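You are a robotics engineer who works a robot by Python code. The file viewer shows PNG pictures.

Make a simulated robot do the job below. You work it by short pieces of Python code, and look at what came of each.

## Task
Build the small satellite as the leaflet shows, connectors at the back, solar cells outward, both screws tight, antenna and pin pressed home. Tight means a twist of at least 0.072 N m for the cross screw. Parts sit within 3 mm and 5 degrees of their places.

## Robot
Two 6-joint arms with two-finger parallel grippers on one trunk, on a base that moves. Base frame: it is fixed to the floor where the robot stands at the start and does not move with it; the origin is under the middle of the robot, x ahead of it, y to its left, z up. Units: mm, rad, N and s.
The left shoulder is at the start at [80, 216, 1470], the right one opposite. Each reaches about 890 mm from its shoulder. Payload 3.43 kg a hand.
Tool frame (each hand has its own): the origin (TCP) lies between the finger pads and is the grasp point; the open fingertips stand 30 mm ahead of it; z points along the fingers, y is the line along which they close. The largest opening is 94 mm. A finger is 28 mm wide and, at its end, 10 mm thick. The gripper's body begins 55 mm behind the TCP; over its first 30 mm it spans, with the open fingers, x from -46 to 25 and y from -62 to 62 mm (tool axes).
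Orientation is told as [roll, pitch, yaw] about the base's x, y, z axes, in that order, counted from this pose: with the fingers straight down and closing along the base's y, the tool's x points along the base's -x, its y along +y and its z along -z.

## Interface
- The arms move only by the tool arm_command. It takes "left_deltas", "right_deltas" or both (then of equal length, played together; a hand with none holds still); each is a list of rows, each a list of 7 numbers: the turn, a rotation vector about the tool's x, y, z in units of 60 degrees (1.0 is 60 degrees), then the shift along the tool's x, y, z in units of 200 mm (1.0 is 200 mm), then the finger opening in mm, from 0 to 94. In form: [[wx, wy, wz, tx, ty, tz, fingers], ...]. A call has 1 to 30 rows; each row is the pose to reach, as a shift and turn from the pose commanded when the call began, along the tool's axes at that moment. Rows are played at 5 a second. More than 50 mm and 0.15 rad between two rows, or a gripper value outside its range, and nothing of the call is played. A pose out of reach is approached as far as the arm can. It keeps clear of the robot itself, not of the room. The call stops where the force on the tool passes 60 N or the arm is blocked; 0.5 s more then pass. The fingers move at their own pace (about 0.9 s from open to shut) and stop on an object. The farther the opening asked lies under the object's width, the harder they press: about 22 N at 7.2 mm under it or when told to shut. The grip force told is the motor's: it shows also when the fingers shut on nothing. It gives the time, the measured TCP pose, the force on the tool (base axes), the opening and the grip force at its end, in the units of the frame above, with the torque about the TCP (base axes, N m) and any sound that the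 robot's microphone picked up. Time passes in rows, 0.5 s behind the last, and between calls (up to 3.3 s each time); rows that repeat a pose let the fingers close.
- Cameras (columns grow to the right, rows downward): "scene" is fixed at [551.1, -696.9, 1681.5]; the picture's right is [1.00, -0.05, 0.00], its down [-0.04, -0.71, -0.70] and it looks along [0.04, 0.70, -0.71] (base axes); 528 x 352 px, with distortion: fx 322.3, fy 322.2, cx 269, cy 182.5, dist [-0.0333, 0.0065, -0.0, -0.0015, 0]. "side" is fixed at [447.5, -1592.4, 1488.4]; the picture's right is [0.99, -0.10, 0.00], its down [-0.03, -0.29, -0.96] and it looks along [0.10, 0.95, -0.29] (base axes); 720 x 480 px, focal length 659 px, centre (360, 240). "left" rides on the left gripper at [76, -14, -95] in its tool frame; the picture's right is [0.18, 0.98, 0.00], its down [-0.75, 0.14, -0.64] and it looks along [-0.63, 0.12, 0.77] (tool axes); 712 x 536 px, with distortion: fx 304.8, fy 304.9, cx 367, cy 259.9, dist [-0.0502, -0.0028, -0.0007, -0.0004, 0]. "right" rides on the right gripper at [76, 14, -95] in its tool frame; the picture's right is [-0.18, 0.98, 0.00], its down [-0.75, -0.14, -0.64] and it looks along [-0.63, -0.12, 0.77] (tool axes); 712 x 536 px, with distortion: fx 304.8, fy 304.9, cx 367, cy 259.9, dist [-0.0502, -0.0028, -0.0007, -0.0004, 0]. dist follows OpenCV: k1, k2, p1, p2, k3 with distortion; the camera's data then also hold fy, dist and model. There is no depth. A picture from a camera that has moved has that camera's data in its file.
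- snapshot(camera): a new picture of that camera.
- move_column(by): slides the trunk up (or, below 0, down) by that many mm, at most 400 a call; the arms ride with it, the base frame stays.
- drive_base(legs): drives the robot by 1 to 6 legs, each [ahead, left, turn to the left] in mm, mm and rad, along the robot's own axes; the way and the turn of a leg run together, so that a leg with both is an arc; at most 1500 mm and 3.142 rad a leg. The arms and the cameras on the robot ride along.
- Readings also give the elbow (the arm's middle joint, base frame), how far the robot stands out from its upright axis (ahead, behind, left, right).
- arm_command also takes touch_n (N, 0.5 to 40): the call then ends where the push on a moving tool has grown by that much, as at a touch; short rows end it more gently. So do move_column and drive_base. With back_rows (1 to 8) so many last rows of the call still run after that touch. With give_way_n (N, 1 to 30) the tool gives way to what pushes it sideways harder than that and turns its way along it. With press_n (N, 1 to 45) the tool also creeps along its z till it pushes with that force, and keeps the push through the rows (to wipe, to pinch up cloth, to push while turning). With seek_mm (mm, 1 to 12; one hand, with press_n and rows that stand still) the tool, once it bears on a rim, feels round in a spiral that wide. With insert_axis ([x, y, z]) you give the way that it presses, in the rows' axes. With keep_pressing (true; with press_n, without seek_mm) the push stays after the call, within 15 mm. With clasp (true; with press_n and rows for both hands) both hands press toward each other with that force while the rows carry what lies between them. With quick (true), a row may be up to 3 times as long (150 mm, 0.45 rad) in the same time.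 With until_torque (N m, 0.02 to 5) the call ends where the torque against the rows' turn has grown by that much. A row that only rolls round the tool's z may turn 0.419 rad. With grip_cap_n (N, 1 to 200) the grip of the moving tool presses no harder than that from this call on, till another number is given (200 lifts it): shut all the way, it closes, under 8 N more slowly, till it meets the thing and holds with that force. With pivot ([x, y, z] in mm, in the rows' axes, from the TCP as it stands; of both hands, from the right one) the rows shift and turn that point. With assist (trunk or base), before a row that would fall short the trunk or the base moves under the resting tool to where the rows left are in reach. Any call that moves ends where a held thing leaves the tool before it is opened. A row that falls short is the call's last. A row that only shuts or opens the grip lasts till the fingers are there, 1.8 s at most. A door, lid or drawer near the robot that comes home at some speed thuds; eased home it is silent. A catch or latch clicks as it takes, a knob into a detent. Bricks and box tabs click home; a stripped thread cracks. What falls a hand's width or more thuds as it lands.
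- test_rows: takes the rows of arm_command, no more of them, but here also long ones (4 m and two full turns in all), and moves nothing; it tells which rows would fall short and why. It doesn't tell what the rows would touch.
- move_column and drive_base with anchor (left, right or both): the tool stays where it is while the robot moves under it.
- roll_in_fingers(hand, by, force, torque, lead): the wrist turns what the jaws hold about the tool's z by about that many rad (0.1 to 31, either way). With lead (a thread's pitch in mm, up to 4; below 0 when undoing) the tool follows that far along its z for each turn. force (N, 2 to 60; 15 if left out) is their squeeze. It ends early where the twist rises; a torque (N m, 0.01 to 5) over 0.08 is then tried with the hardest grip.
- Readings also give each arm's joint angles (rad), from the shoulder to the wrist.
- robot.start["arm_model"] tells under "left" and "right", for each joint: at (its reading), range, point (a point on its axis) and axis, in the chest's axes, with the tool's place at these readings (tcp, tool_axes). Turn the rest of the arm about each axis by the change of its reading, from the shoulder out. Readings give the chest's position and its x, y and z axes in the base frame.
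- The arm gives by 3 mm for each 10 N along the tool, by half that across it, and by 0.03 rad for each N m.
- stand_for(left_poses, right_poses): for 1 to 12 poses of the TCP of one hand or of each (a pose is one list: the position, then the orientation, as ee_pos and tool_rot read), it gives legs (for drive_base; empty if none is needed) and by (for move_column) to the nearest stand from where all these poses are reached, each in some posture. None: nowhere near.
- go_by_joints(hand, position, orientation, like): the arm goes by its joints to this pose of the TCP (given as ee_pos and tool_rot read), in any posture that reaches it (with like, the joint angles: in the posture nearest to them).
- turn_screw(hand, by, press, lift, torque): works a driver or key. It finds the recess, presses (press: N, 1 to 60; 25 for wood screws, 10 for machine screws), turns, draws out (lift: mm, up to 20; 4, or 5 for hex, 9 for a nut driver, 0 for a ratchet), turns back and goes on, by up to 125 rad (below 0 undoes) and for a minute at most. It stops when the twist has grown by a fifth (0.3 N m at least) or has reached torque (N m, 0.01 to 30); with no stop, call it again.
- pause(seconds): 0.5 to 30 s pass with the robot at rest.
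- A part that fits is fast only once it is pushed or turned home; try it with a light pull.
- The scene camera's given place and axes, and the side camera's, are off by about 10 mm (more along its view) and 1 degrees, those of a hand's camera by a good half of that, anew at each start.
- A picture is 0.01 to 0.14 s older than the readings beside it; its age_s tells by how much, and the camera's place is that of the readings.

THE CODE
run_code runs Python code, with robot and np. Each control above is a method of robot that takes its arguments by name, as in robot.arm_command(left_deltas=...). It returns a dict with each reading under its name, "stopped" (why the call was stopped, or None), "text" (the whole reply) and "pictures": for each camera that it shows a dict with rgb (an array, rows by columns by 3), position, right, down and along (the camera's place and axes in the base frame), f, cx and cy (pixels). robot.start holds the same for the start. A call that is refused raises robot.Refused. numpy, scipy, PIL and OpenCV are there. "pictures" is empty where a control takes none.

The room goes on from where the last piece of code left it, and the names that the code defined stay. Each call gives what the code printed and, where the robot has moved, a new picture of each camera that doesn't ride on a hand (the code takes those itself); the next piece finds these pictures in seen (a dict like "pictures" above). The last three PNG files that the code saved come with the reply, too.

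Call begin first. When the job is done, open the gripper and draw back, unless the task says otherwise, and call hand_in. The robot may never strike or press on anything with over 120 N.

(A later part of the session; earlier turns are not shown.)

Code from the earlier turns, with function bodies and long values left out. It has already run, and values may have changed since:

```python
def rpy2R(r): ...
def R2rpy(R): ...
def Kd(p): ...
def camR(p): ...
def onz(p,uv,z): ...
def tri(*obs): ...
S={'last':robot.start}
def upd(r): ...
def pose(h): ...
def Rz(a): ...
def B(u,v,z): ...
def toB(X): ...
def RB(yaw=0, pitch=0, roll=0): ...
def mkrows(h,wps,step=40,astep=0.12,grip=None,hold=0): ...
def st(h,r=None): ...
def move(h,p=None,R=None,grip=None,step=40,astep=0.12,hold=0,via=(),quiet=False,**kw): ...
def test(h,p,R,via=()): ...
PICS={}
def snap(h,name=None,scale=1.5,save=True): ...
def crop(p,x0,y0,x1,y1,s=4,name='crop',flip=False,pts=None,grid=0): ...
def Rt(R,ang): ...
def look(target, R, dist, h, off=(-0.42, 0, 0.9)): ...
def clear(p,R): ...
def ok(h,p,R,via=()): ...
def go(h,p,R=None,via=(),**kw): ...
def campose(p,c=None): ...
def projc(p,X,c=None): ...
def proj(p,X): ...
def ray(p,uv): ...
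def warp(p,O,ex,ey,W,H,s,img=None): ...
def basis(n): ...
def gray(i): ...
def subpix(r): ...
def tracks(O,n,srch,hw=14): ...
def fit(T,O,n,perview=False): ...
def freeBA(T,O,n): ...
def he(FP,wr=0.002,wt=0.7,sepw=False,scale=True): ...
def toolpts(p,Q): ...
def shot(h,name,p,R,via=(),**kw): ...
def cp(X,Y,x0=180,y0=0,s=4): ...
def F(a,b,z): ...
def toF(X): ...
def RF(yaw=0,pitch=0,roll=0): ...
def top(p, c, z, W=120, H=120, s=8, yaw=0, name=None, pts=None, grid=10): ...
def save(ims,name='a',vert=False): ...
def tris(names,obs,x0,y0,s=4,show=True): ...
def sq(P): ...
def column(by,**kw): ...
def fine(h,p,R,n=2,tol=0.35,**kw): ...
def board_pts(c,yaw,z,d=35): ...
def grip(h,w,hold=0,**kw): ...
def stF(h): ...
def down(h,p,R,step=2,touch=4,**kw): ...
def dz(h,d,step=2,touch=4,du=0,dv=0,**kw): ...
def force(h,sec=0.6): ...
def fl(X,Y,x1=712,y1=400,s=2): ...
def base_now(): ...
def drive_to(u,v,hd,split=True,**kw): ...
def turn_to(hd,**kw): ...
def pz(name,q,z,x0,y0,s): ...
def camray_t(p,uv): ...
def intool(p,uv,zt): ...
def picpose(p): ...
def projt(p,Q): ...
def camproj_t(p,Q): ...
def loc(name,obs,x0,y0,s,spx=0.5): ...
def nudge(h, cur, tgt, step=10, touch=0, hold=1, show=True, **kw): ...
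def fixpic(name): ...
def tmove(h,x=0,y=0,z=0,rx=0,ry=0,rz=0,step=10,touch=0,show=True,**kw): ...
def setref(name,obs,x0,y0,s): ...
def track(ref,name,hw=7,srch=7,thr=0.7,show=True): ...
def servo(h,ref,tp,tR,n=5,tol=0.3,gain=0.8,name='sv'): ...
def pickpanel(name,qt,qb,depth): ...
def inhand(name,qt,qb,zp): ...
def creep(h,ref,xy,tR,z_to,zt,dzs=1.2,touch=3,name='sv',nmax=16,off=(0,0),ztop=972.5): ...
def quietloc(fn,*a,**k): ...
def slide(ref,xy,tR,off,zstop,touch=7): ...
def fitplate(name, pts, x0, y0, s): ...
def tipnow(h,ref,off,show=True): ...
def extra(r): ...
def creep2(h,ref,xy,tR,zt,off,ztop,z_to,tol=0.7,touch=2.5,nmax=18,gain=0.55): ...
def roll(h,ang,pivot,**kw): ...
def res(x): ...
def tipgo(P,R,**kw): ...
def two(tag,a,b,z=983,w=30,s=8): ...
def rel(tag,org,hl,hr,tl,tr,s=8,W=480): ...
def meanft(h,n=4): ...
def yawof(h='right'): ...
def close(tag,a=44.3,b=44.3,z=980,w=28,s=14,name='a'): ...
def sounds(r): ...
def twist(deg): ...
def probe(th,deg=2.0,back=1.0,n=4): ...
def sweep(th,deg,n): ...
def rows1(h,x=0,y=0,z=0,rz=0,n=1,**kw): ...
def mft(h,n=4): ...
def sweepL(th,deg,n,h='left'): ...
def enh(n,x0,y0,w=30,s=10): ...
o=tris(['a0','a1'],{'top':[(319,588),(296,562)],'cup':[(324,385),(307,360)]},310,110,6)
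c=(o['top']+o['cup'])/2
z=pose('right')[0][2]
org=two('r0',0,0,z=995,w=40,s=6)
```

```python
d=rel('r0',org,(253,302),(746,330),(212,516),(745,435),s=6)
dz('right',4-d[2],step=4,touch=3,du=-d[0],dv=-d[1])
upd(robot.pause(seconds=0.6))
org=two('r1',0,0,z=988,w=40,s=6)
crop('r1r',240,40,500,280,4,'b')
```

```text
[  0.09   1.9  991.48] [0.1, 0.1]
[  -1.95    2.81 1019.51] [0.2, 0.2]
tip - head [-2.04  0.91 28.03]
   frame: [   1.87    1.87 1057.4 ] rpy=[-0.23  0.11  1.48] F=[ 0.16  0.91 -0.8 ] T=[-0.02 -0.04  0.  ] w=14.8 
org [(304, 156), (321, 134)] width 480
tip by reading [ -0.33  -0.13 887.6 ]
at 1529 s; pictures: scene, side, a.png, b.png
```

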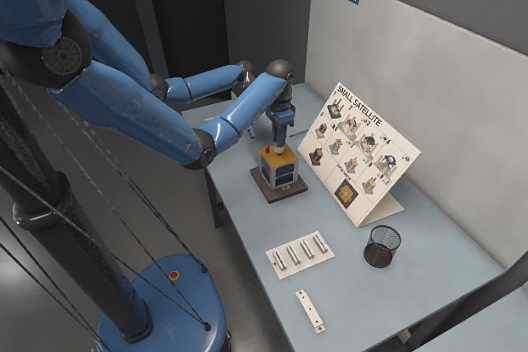

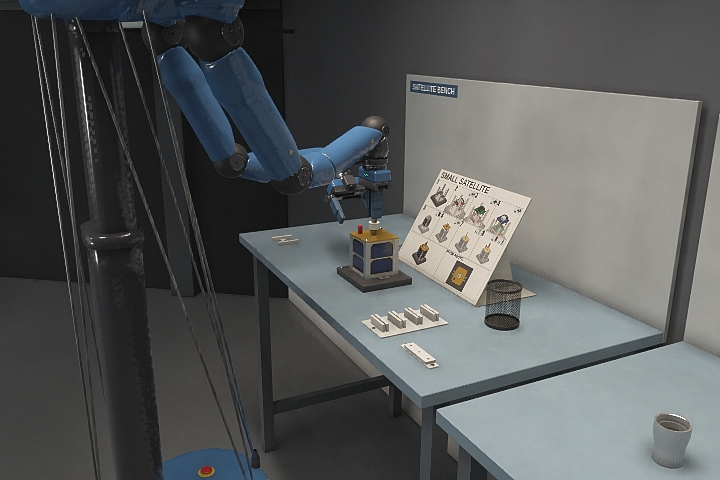

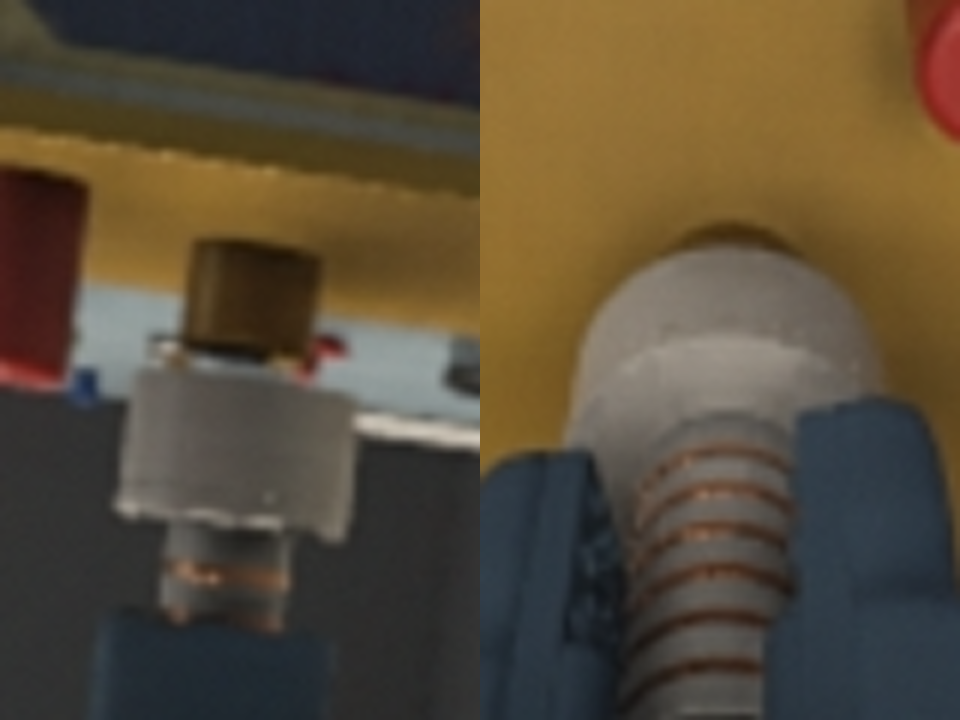

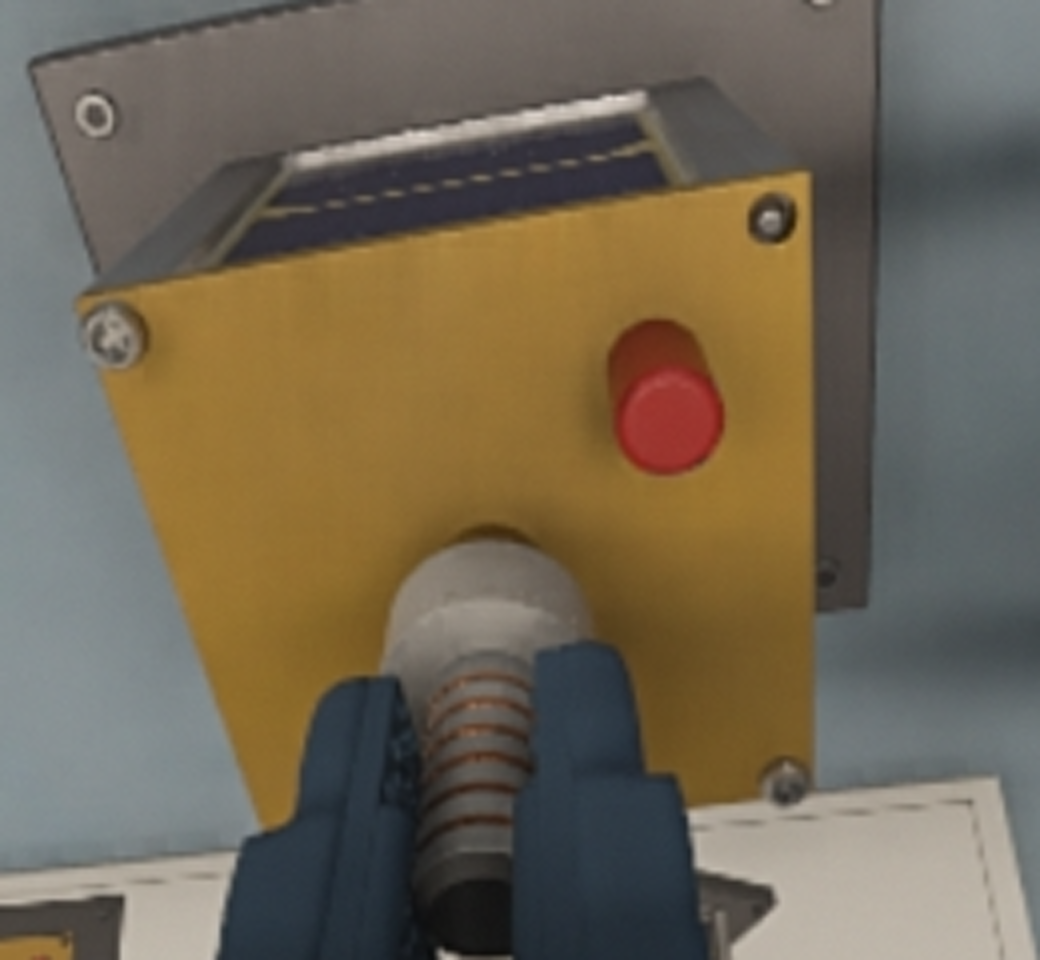

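```python
rows1('right',z=2,n=2)
for i in range(22):
    rows1('right',z=1.0); f,t=mft('right',1)
    if f[2]<-6 or np.hypot(f[0],f[1])>5: break
org=two('r2',0,0,z=988,w=40,s=6)
```

```text
yaw 0.17 z 1055.0 Ftool [ 0.1 -0.4  0.3] Tz -0.030 sd 0.000 w 14.8 gf 22.0
yaw 0.17 z 1052.9 Ftool [0.4 0.3 0.1] Tz 0.000 sd 0.000 w 14.8 gf 22.2
yaw 0.17 z 1052.6 Ftool [ 0.7 -0.5  0.2] Tz -0.020 sd 0.000 w 14.8 gf 21.7
yaw 0.17 z 1052.2 Ftool [ 0.5  0.2 -1.9] Tz 0.000 sd 0.000 w 14.8 gf 22.1
yaw 0.29 z 1050.4 Ftool [0.9 0.9 0.2] Tz -0.020 sd 0.000 w 14.8 gf 22.4
yaw 0.11 z 1050.1 Ftool [1.7 0.9 0.4] Tz 0.010 sd 0.000 w 14.8 gf 22.0
yaw 0.11 z 1048.4 Ftool [ 1.1 -0.2  0.6] Tz 0.010 sd 0.000 w 14.8 gf 21.9
yaw 0.11 z 1049.1 Ftool [1.2 0.4 0.2] Tz 0.010 sd 0.000 w 14.8 gf 22.3
yaw 0.11 z 1046.6 Ftool [ 1.4 -1.1  0.4] Tz -0.010 sd 0.000 w 14.8 gf 21.8
yaw 0.17 z 1046.5 Ftool [0.6 0.8 0.5] Tz -0.020 sd 0.000 w 14.8 gf 22.2
yaw 0.17 z 1044.8 Ftool [ 1.  -0.6 -0.1] Tz 0.040 sd 0.000 w 14.8 gf 21.8
yaw 0.17 z 1043.1 Ftool [-0.2  0.1 -0.3] Tz 0.020 sd 0.000 w 14.8 gf 21.2
yaw 0.17 z 1042.8 Ftool [ 0.3 -0.5 -0.2] Tz -0.030 sd 0.000 w 14.8 gf 21.7
yaw 0.17 z 1041.5 Ftool [ 0.1  0.2 -0.6] Tz 0.020 sd 0.000 w 14.8 gf 22.3
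yaw 0.23 z 1041.2 Ftool [2.2 0.4 0.3] Tz 0.000 sd 0.000 w 14.8 gf 21.9
yaw 0.17 z 1040.9 Ftool [0.8 0.2 0.2] Tz 0.000 sd 0.000 w 14.8 gf 22.0
    ['heard: snap']
yaw 0.23 z 1040.5 Ftool [ 1.4 -0.1 -4. ] Tz 0.000 sd 0.000 w 14.8 gf 21.9
yaw 0.23 z 1040.5 Ftool [-0.   0.3 -4.9] Tz 0.000 sd 0.000 w 14.8 gf 21.9
yaw 0.23 z 1040.5 Ftool [ 1.4 -0.8 -6.6] Tz 0.010 sd 0.000 w 14.8 gf 22.5
org [(306, 155), (320, 152)] width 480
tip by reading [ -0.07  -1.95 870.5 ]
at 1548 s; pictures: scene, side, a.png
```

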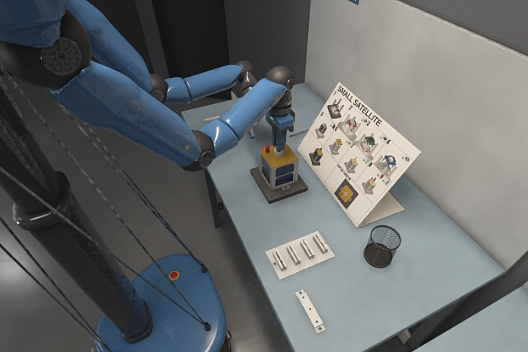

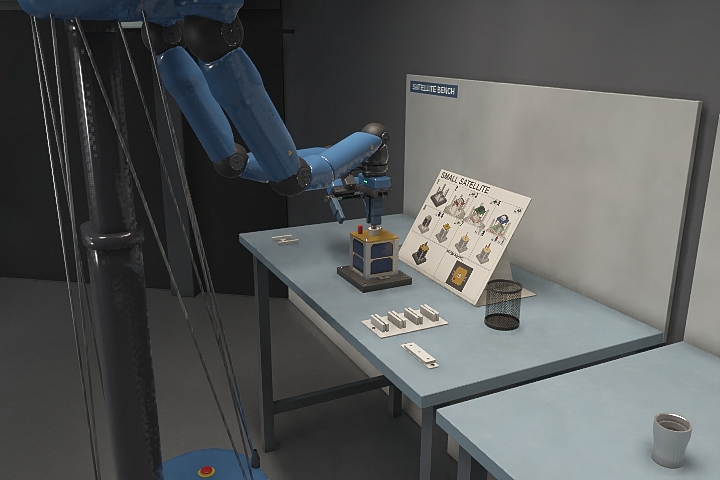

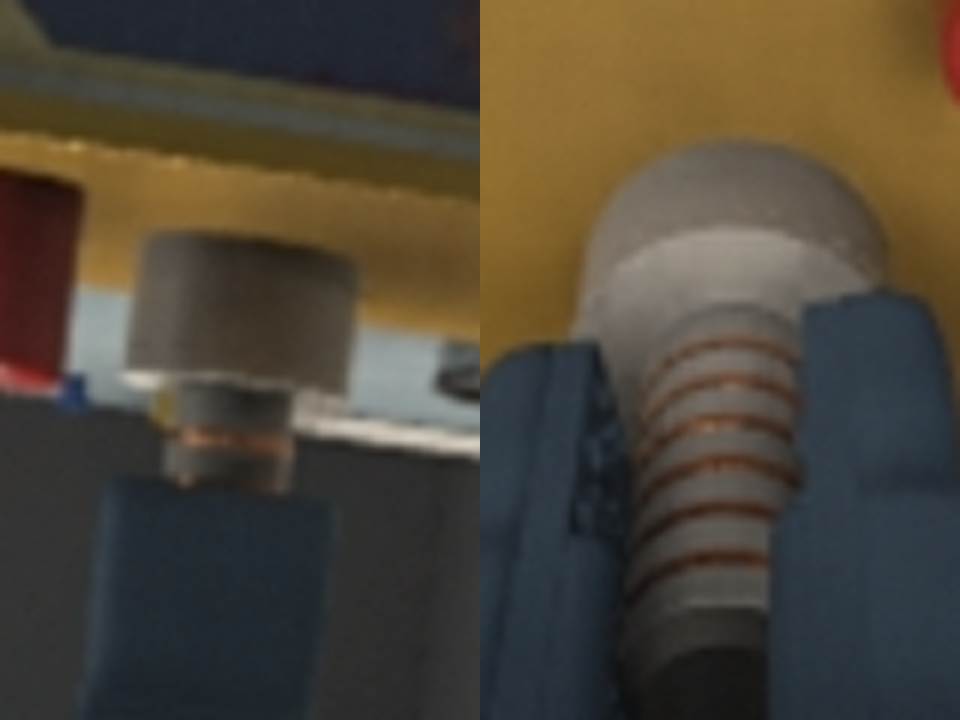

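```python
rows1('right',z=2.5,n=3); mft('right',2)
rows1('right',z=-5.5,n=3); mft('right',2)
for i in range(4):
    rows1('right',z=-0.6); f,t=mft('right',2)
    if f[2]>2.0: break
rows1('right',z=float(max(0,f[2])*0.5+0.3)); mft('right',2)
grip('right',34,hold=1)
rows1('right',z=-45,n=5); stF('right')
upd(robot.pause(seconds=0.5))
org=two('r3',0,0,z=1003,w=40,s=6)
```

```text
yaw 0.23 z 1040.5 Ftool [  1.2  -1.  -10.3] Tz 0.040 sd 0.010 w 14.8 gf 21.5
yaw 0.29 z 1040.5 Ftool [ 0.6 -0.1 -0.8] Tz -0.005 sd 0.015 w 14.8 gf 21.6
yaw 0.29 z 1040.5 Ftool [ 1.2 -0.1  2.2] Tz 0.025 sd 0.005 w 14.8 gf 21.4
yaw 0.29 z 1040.5 Ftool [ 1.1 -0.3 -2.7] Tz 0.015 sd 0.005 w 14.8 gf 21.9
right t=1555.2 B=[ 639.46 -128.78 1037.8 ] roll/pitch/yaw=[-0.06 -0.    0.29] F=[0.39 1.46 0.1 ] T=[ 0.04  0.01 -0.03] w=34.2 gf=0.0 stop=None
   frame: [   0.64    2.02 1082.5 ] rpy=[-0.06 -0.    1.54] F=[ 0.02 -0.22  0.5 ] T=[ 0.01 -0.04  0.01] w=34.2 
org [(302, 174), (322, 126)] width 480
tip by reading [ -1.82   0.48 912.2 ]
at 1557 s; pictures: scene, side, a.png
```

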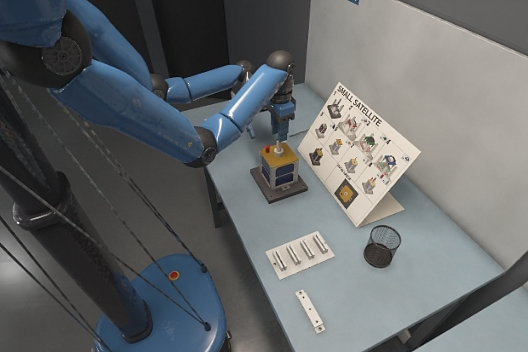

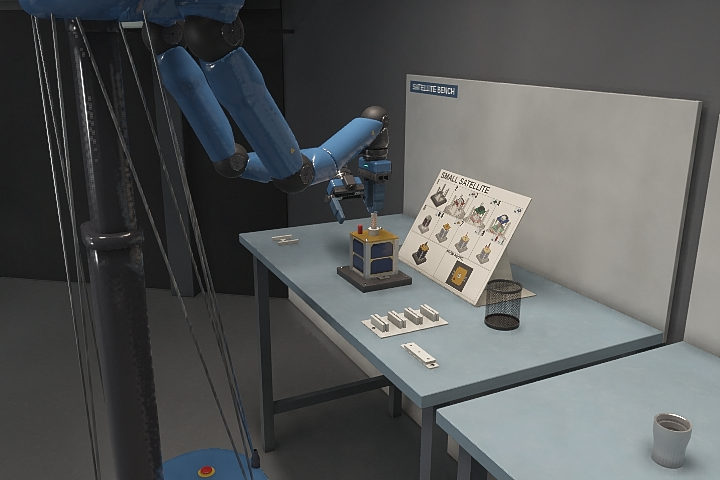

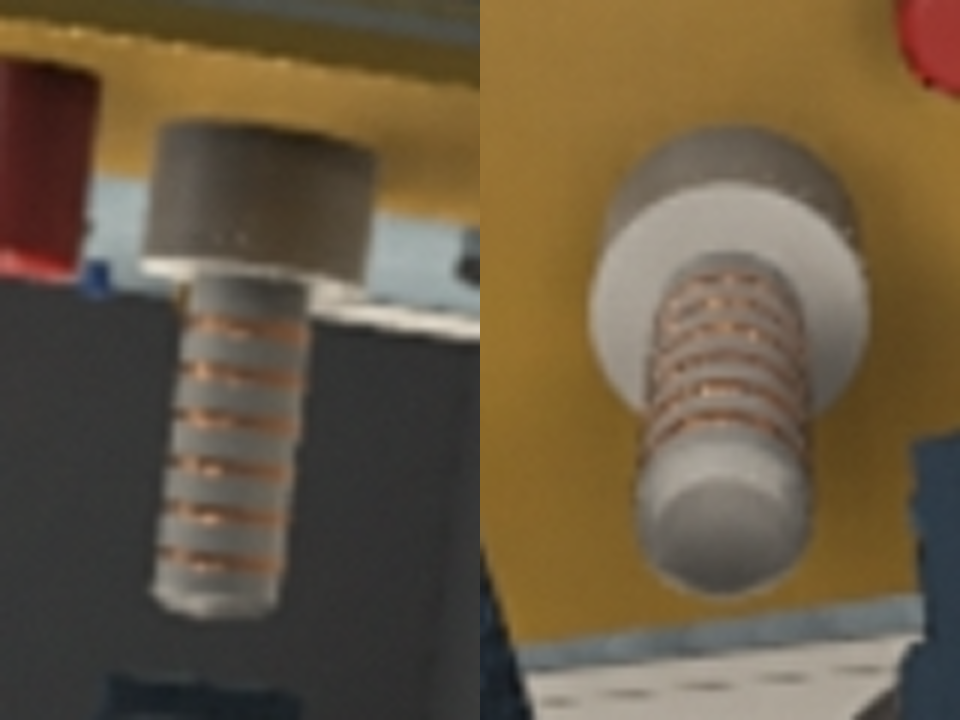

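```python
shot('right','z10',B(590,-300,1025),RB(68,55),via=[(B(645,-200,1092),RB(10,8)),(B(620,-290,1085),RB(40,35))],grip=94,step=25)
shot('left','z11',B(600,10,1030),RB(-72,60),step=20)
crop('z10',200,20,520,300,3.3,'a',flip=True); crop('z11',200,0,520,290,3.3,'b',flip=True)
```

```text
right t=1560.8 B=[ 589.53 -299.96 1027.2 ] roll/pitch/yaw=[-0.74 55.18 68.18] F=[ 0.92 -0.92 -1.3 ] T=[0.01 0.04 0.  ] w=93.6 gf=0.0 stop=None
left t=1562.6 B=[ 598.95    9.39 1032.4 ] roll/pitch/yaw=[ -0.06  60.22 -72.54] F=[ 0.18 -0.61 -0.1 ] T=[-0.02 -0.02  0.01] w=94.1 gf=0.1 stop=None
at 1563 s; pictures: scene, side, a.png, b.png
```

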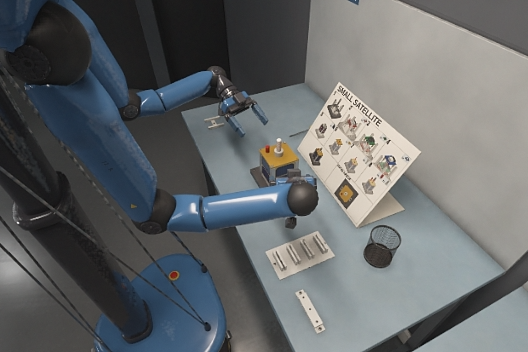

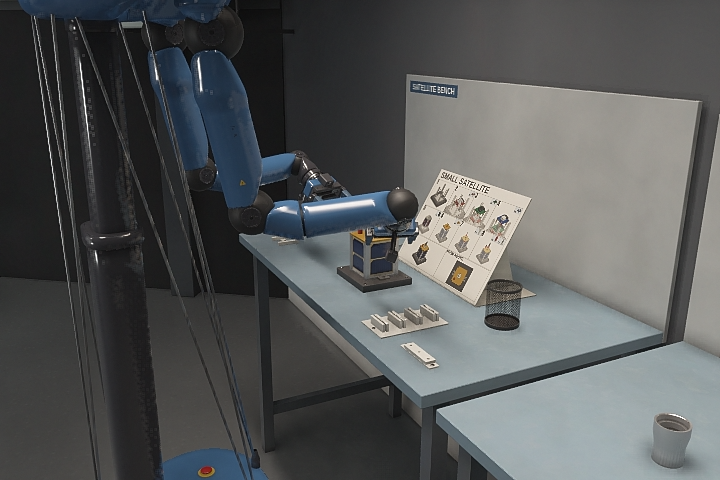

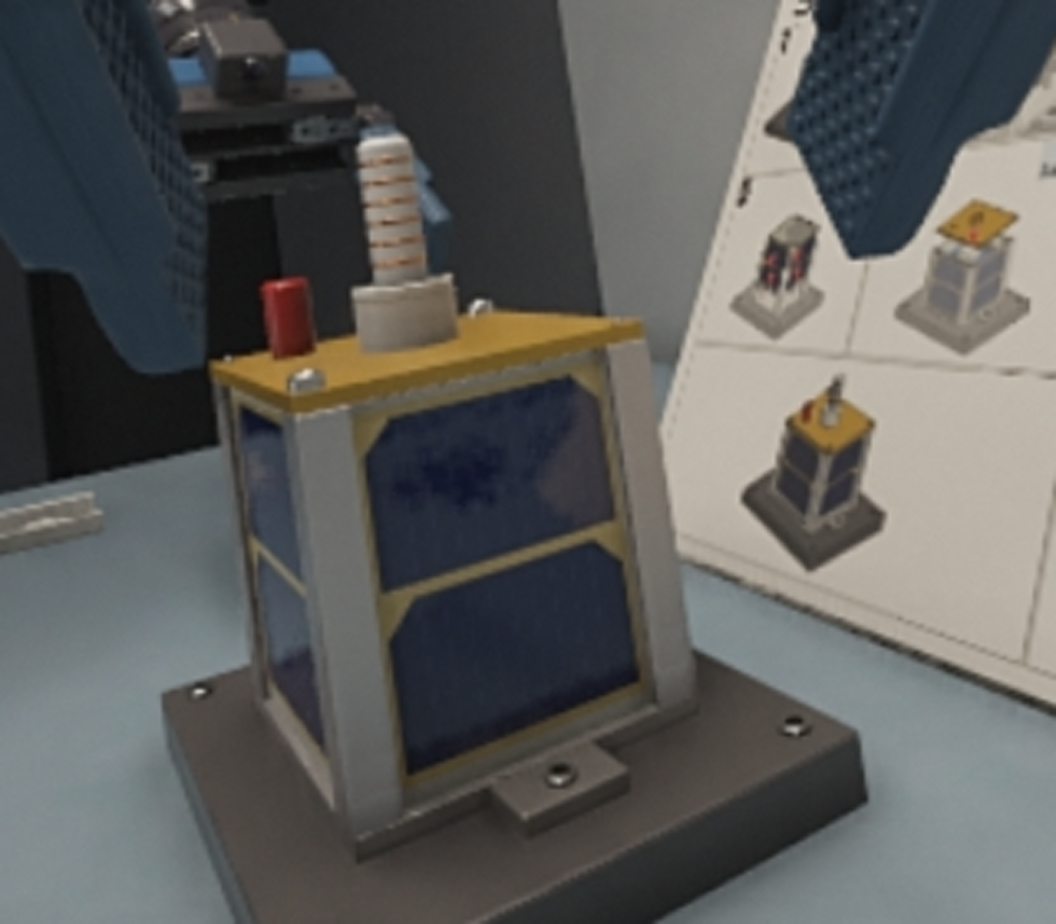

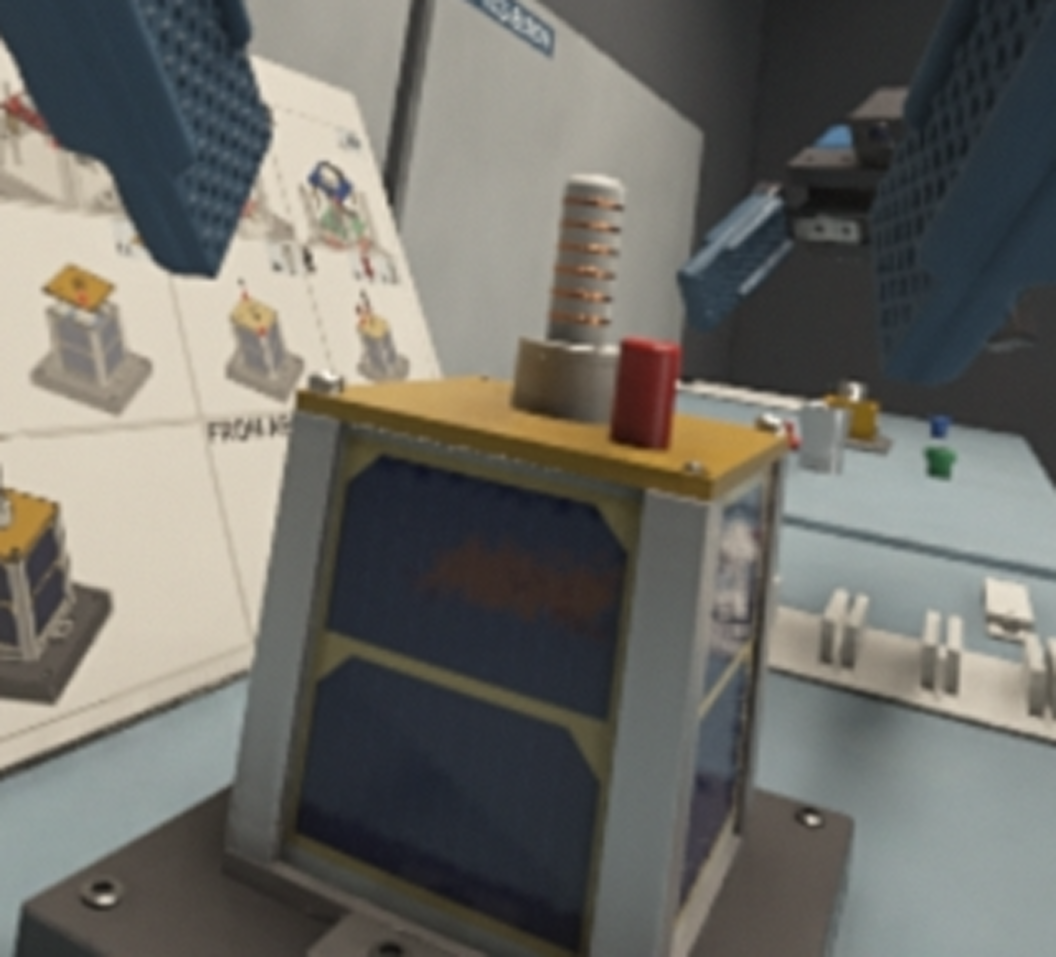

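```python
go('right',B(560,-450,1230),RB(0,55),via=[(B(570,-350,1100),RB(50,55))],step=35)
go('left',B(560,230,1230),RB(0,55),via=[(B(580,80,1100),RB(-55,55))],step=35)
drive_to(0,-111,0)
upd(robot.pause(seconds=2.0)); extra(S['last'])
PICS['side']=robot.snapshot(camera='side')['pictures']['side']; crop('side',240,160,560,390,3,'a')
```

```text
right t=1565.9 B=[ 560.92 -449.51 1227.  ] roll/pitch/yaw=[ 0.46 54.83  0.06] F=[-0.38 -0.39  0.2 ] T=[-0.03  0.01  0.01] w=93.6 gf=0.1 stop=None
    ["right joints allow a turn about the tool's z of: [3.316, -2.618]"]
left t=1568.7 B=[ 556.54  231.06 1226.2 ] roll/pitch/yaw=[-0.23 55.29  0.8 ] F=[-0.11  0.26  0.4 ] T=[-0.01 -0.01 -0.01] w=94.1 gf=0.1 stop=None
    ["left joints allow a turn about the tool's z of: [2.618, -3.316]"]
base [   3.7 -113.    -0.3] None
left t=1570.7 B=[ 477.51  228.19 1225.7 ] roll/pitch/yaw=[-0.17 55.06  0.17] F=[ 0.11  0.28 -0.3 ] T=[0.04 0.02 0.04] w=94.1 gf=0.1 stop=None
right t=1570.7 B=[ 476.91 -451.63 1226.7 ] roll/pitch/yaw=[-0.11 54.49 -0.17] F=[ 0.61  0.18 -0.4 ] T=[ 0.   -0.02 -0.02] w=93.6 gf=0.0 stop=None
[]
at 1573 s; pictures: scene, side, a.png
```

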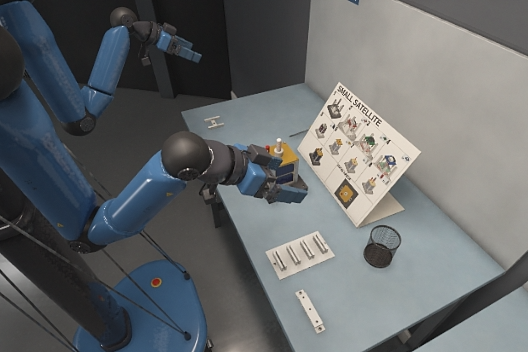

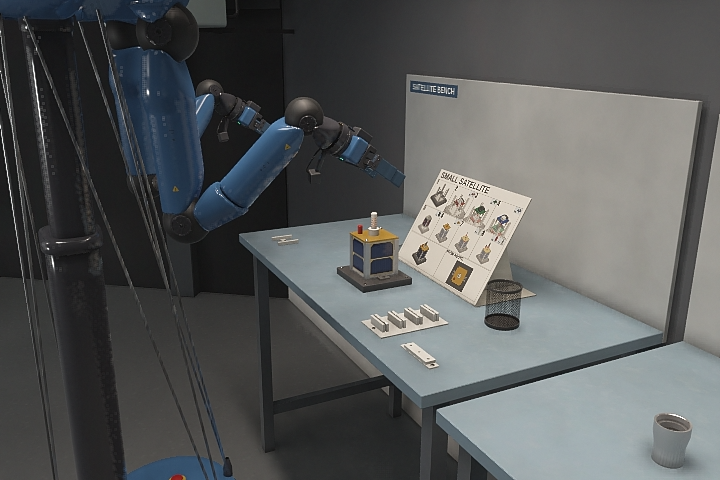

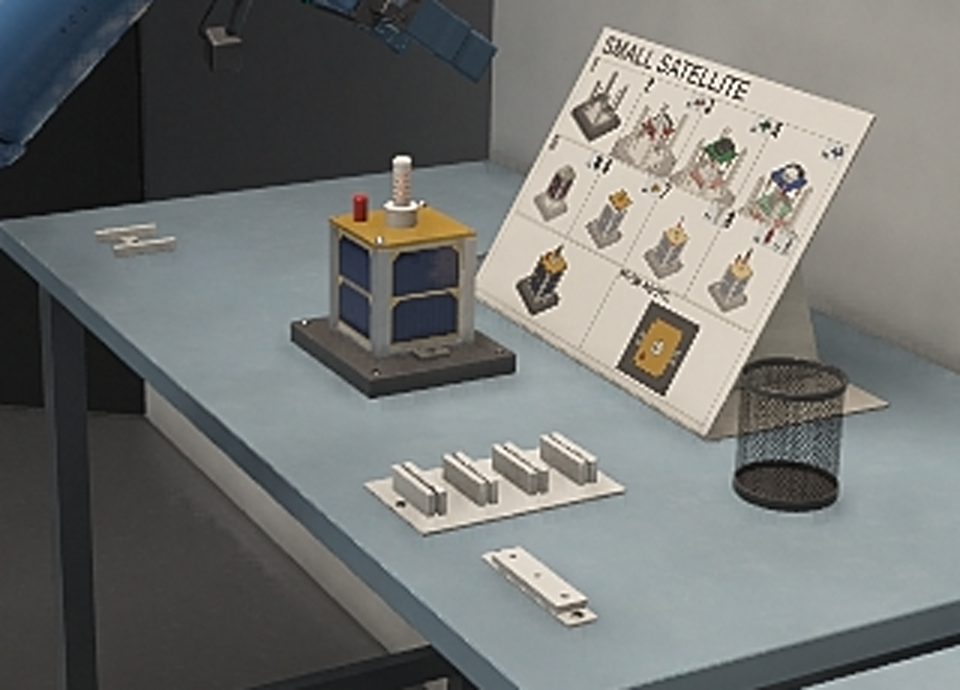

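Request:
hand_in()

```text
Handed in.
```

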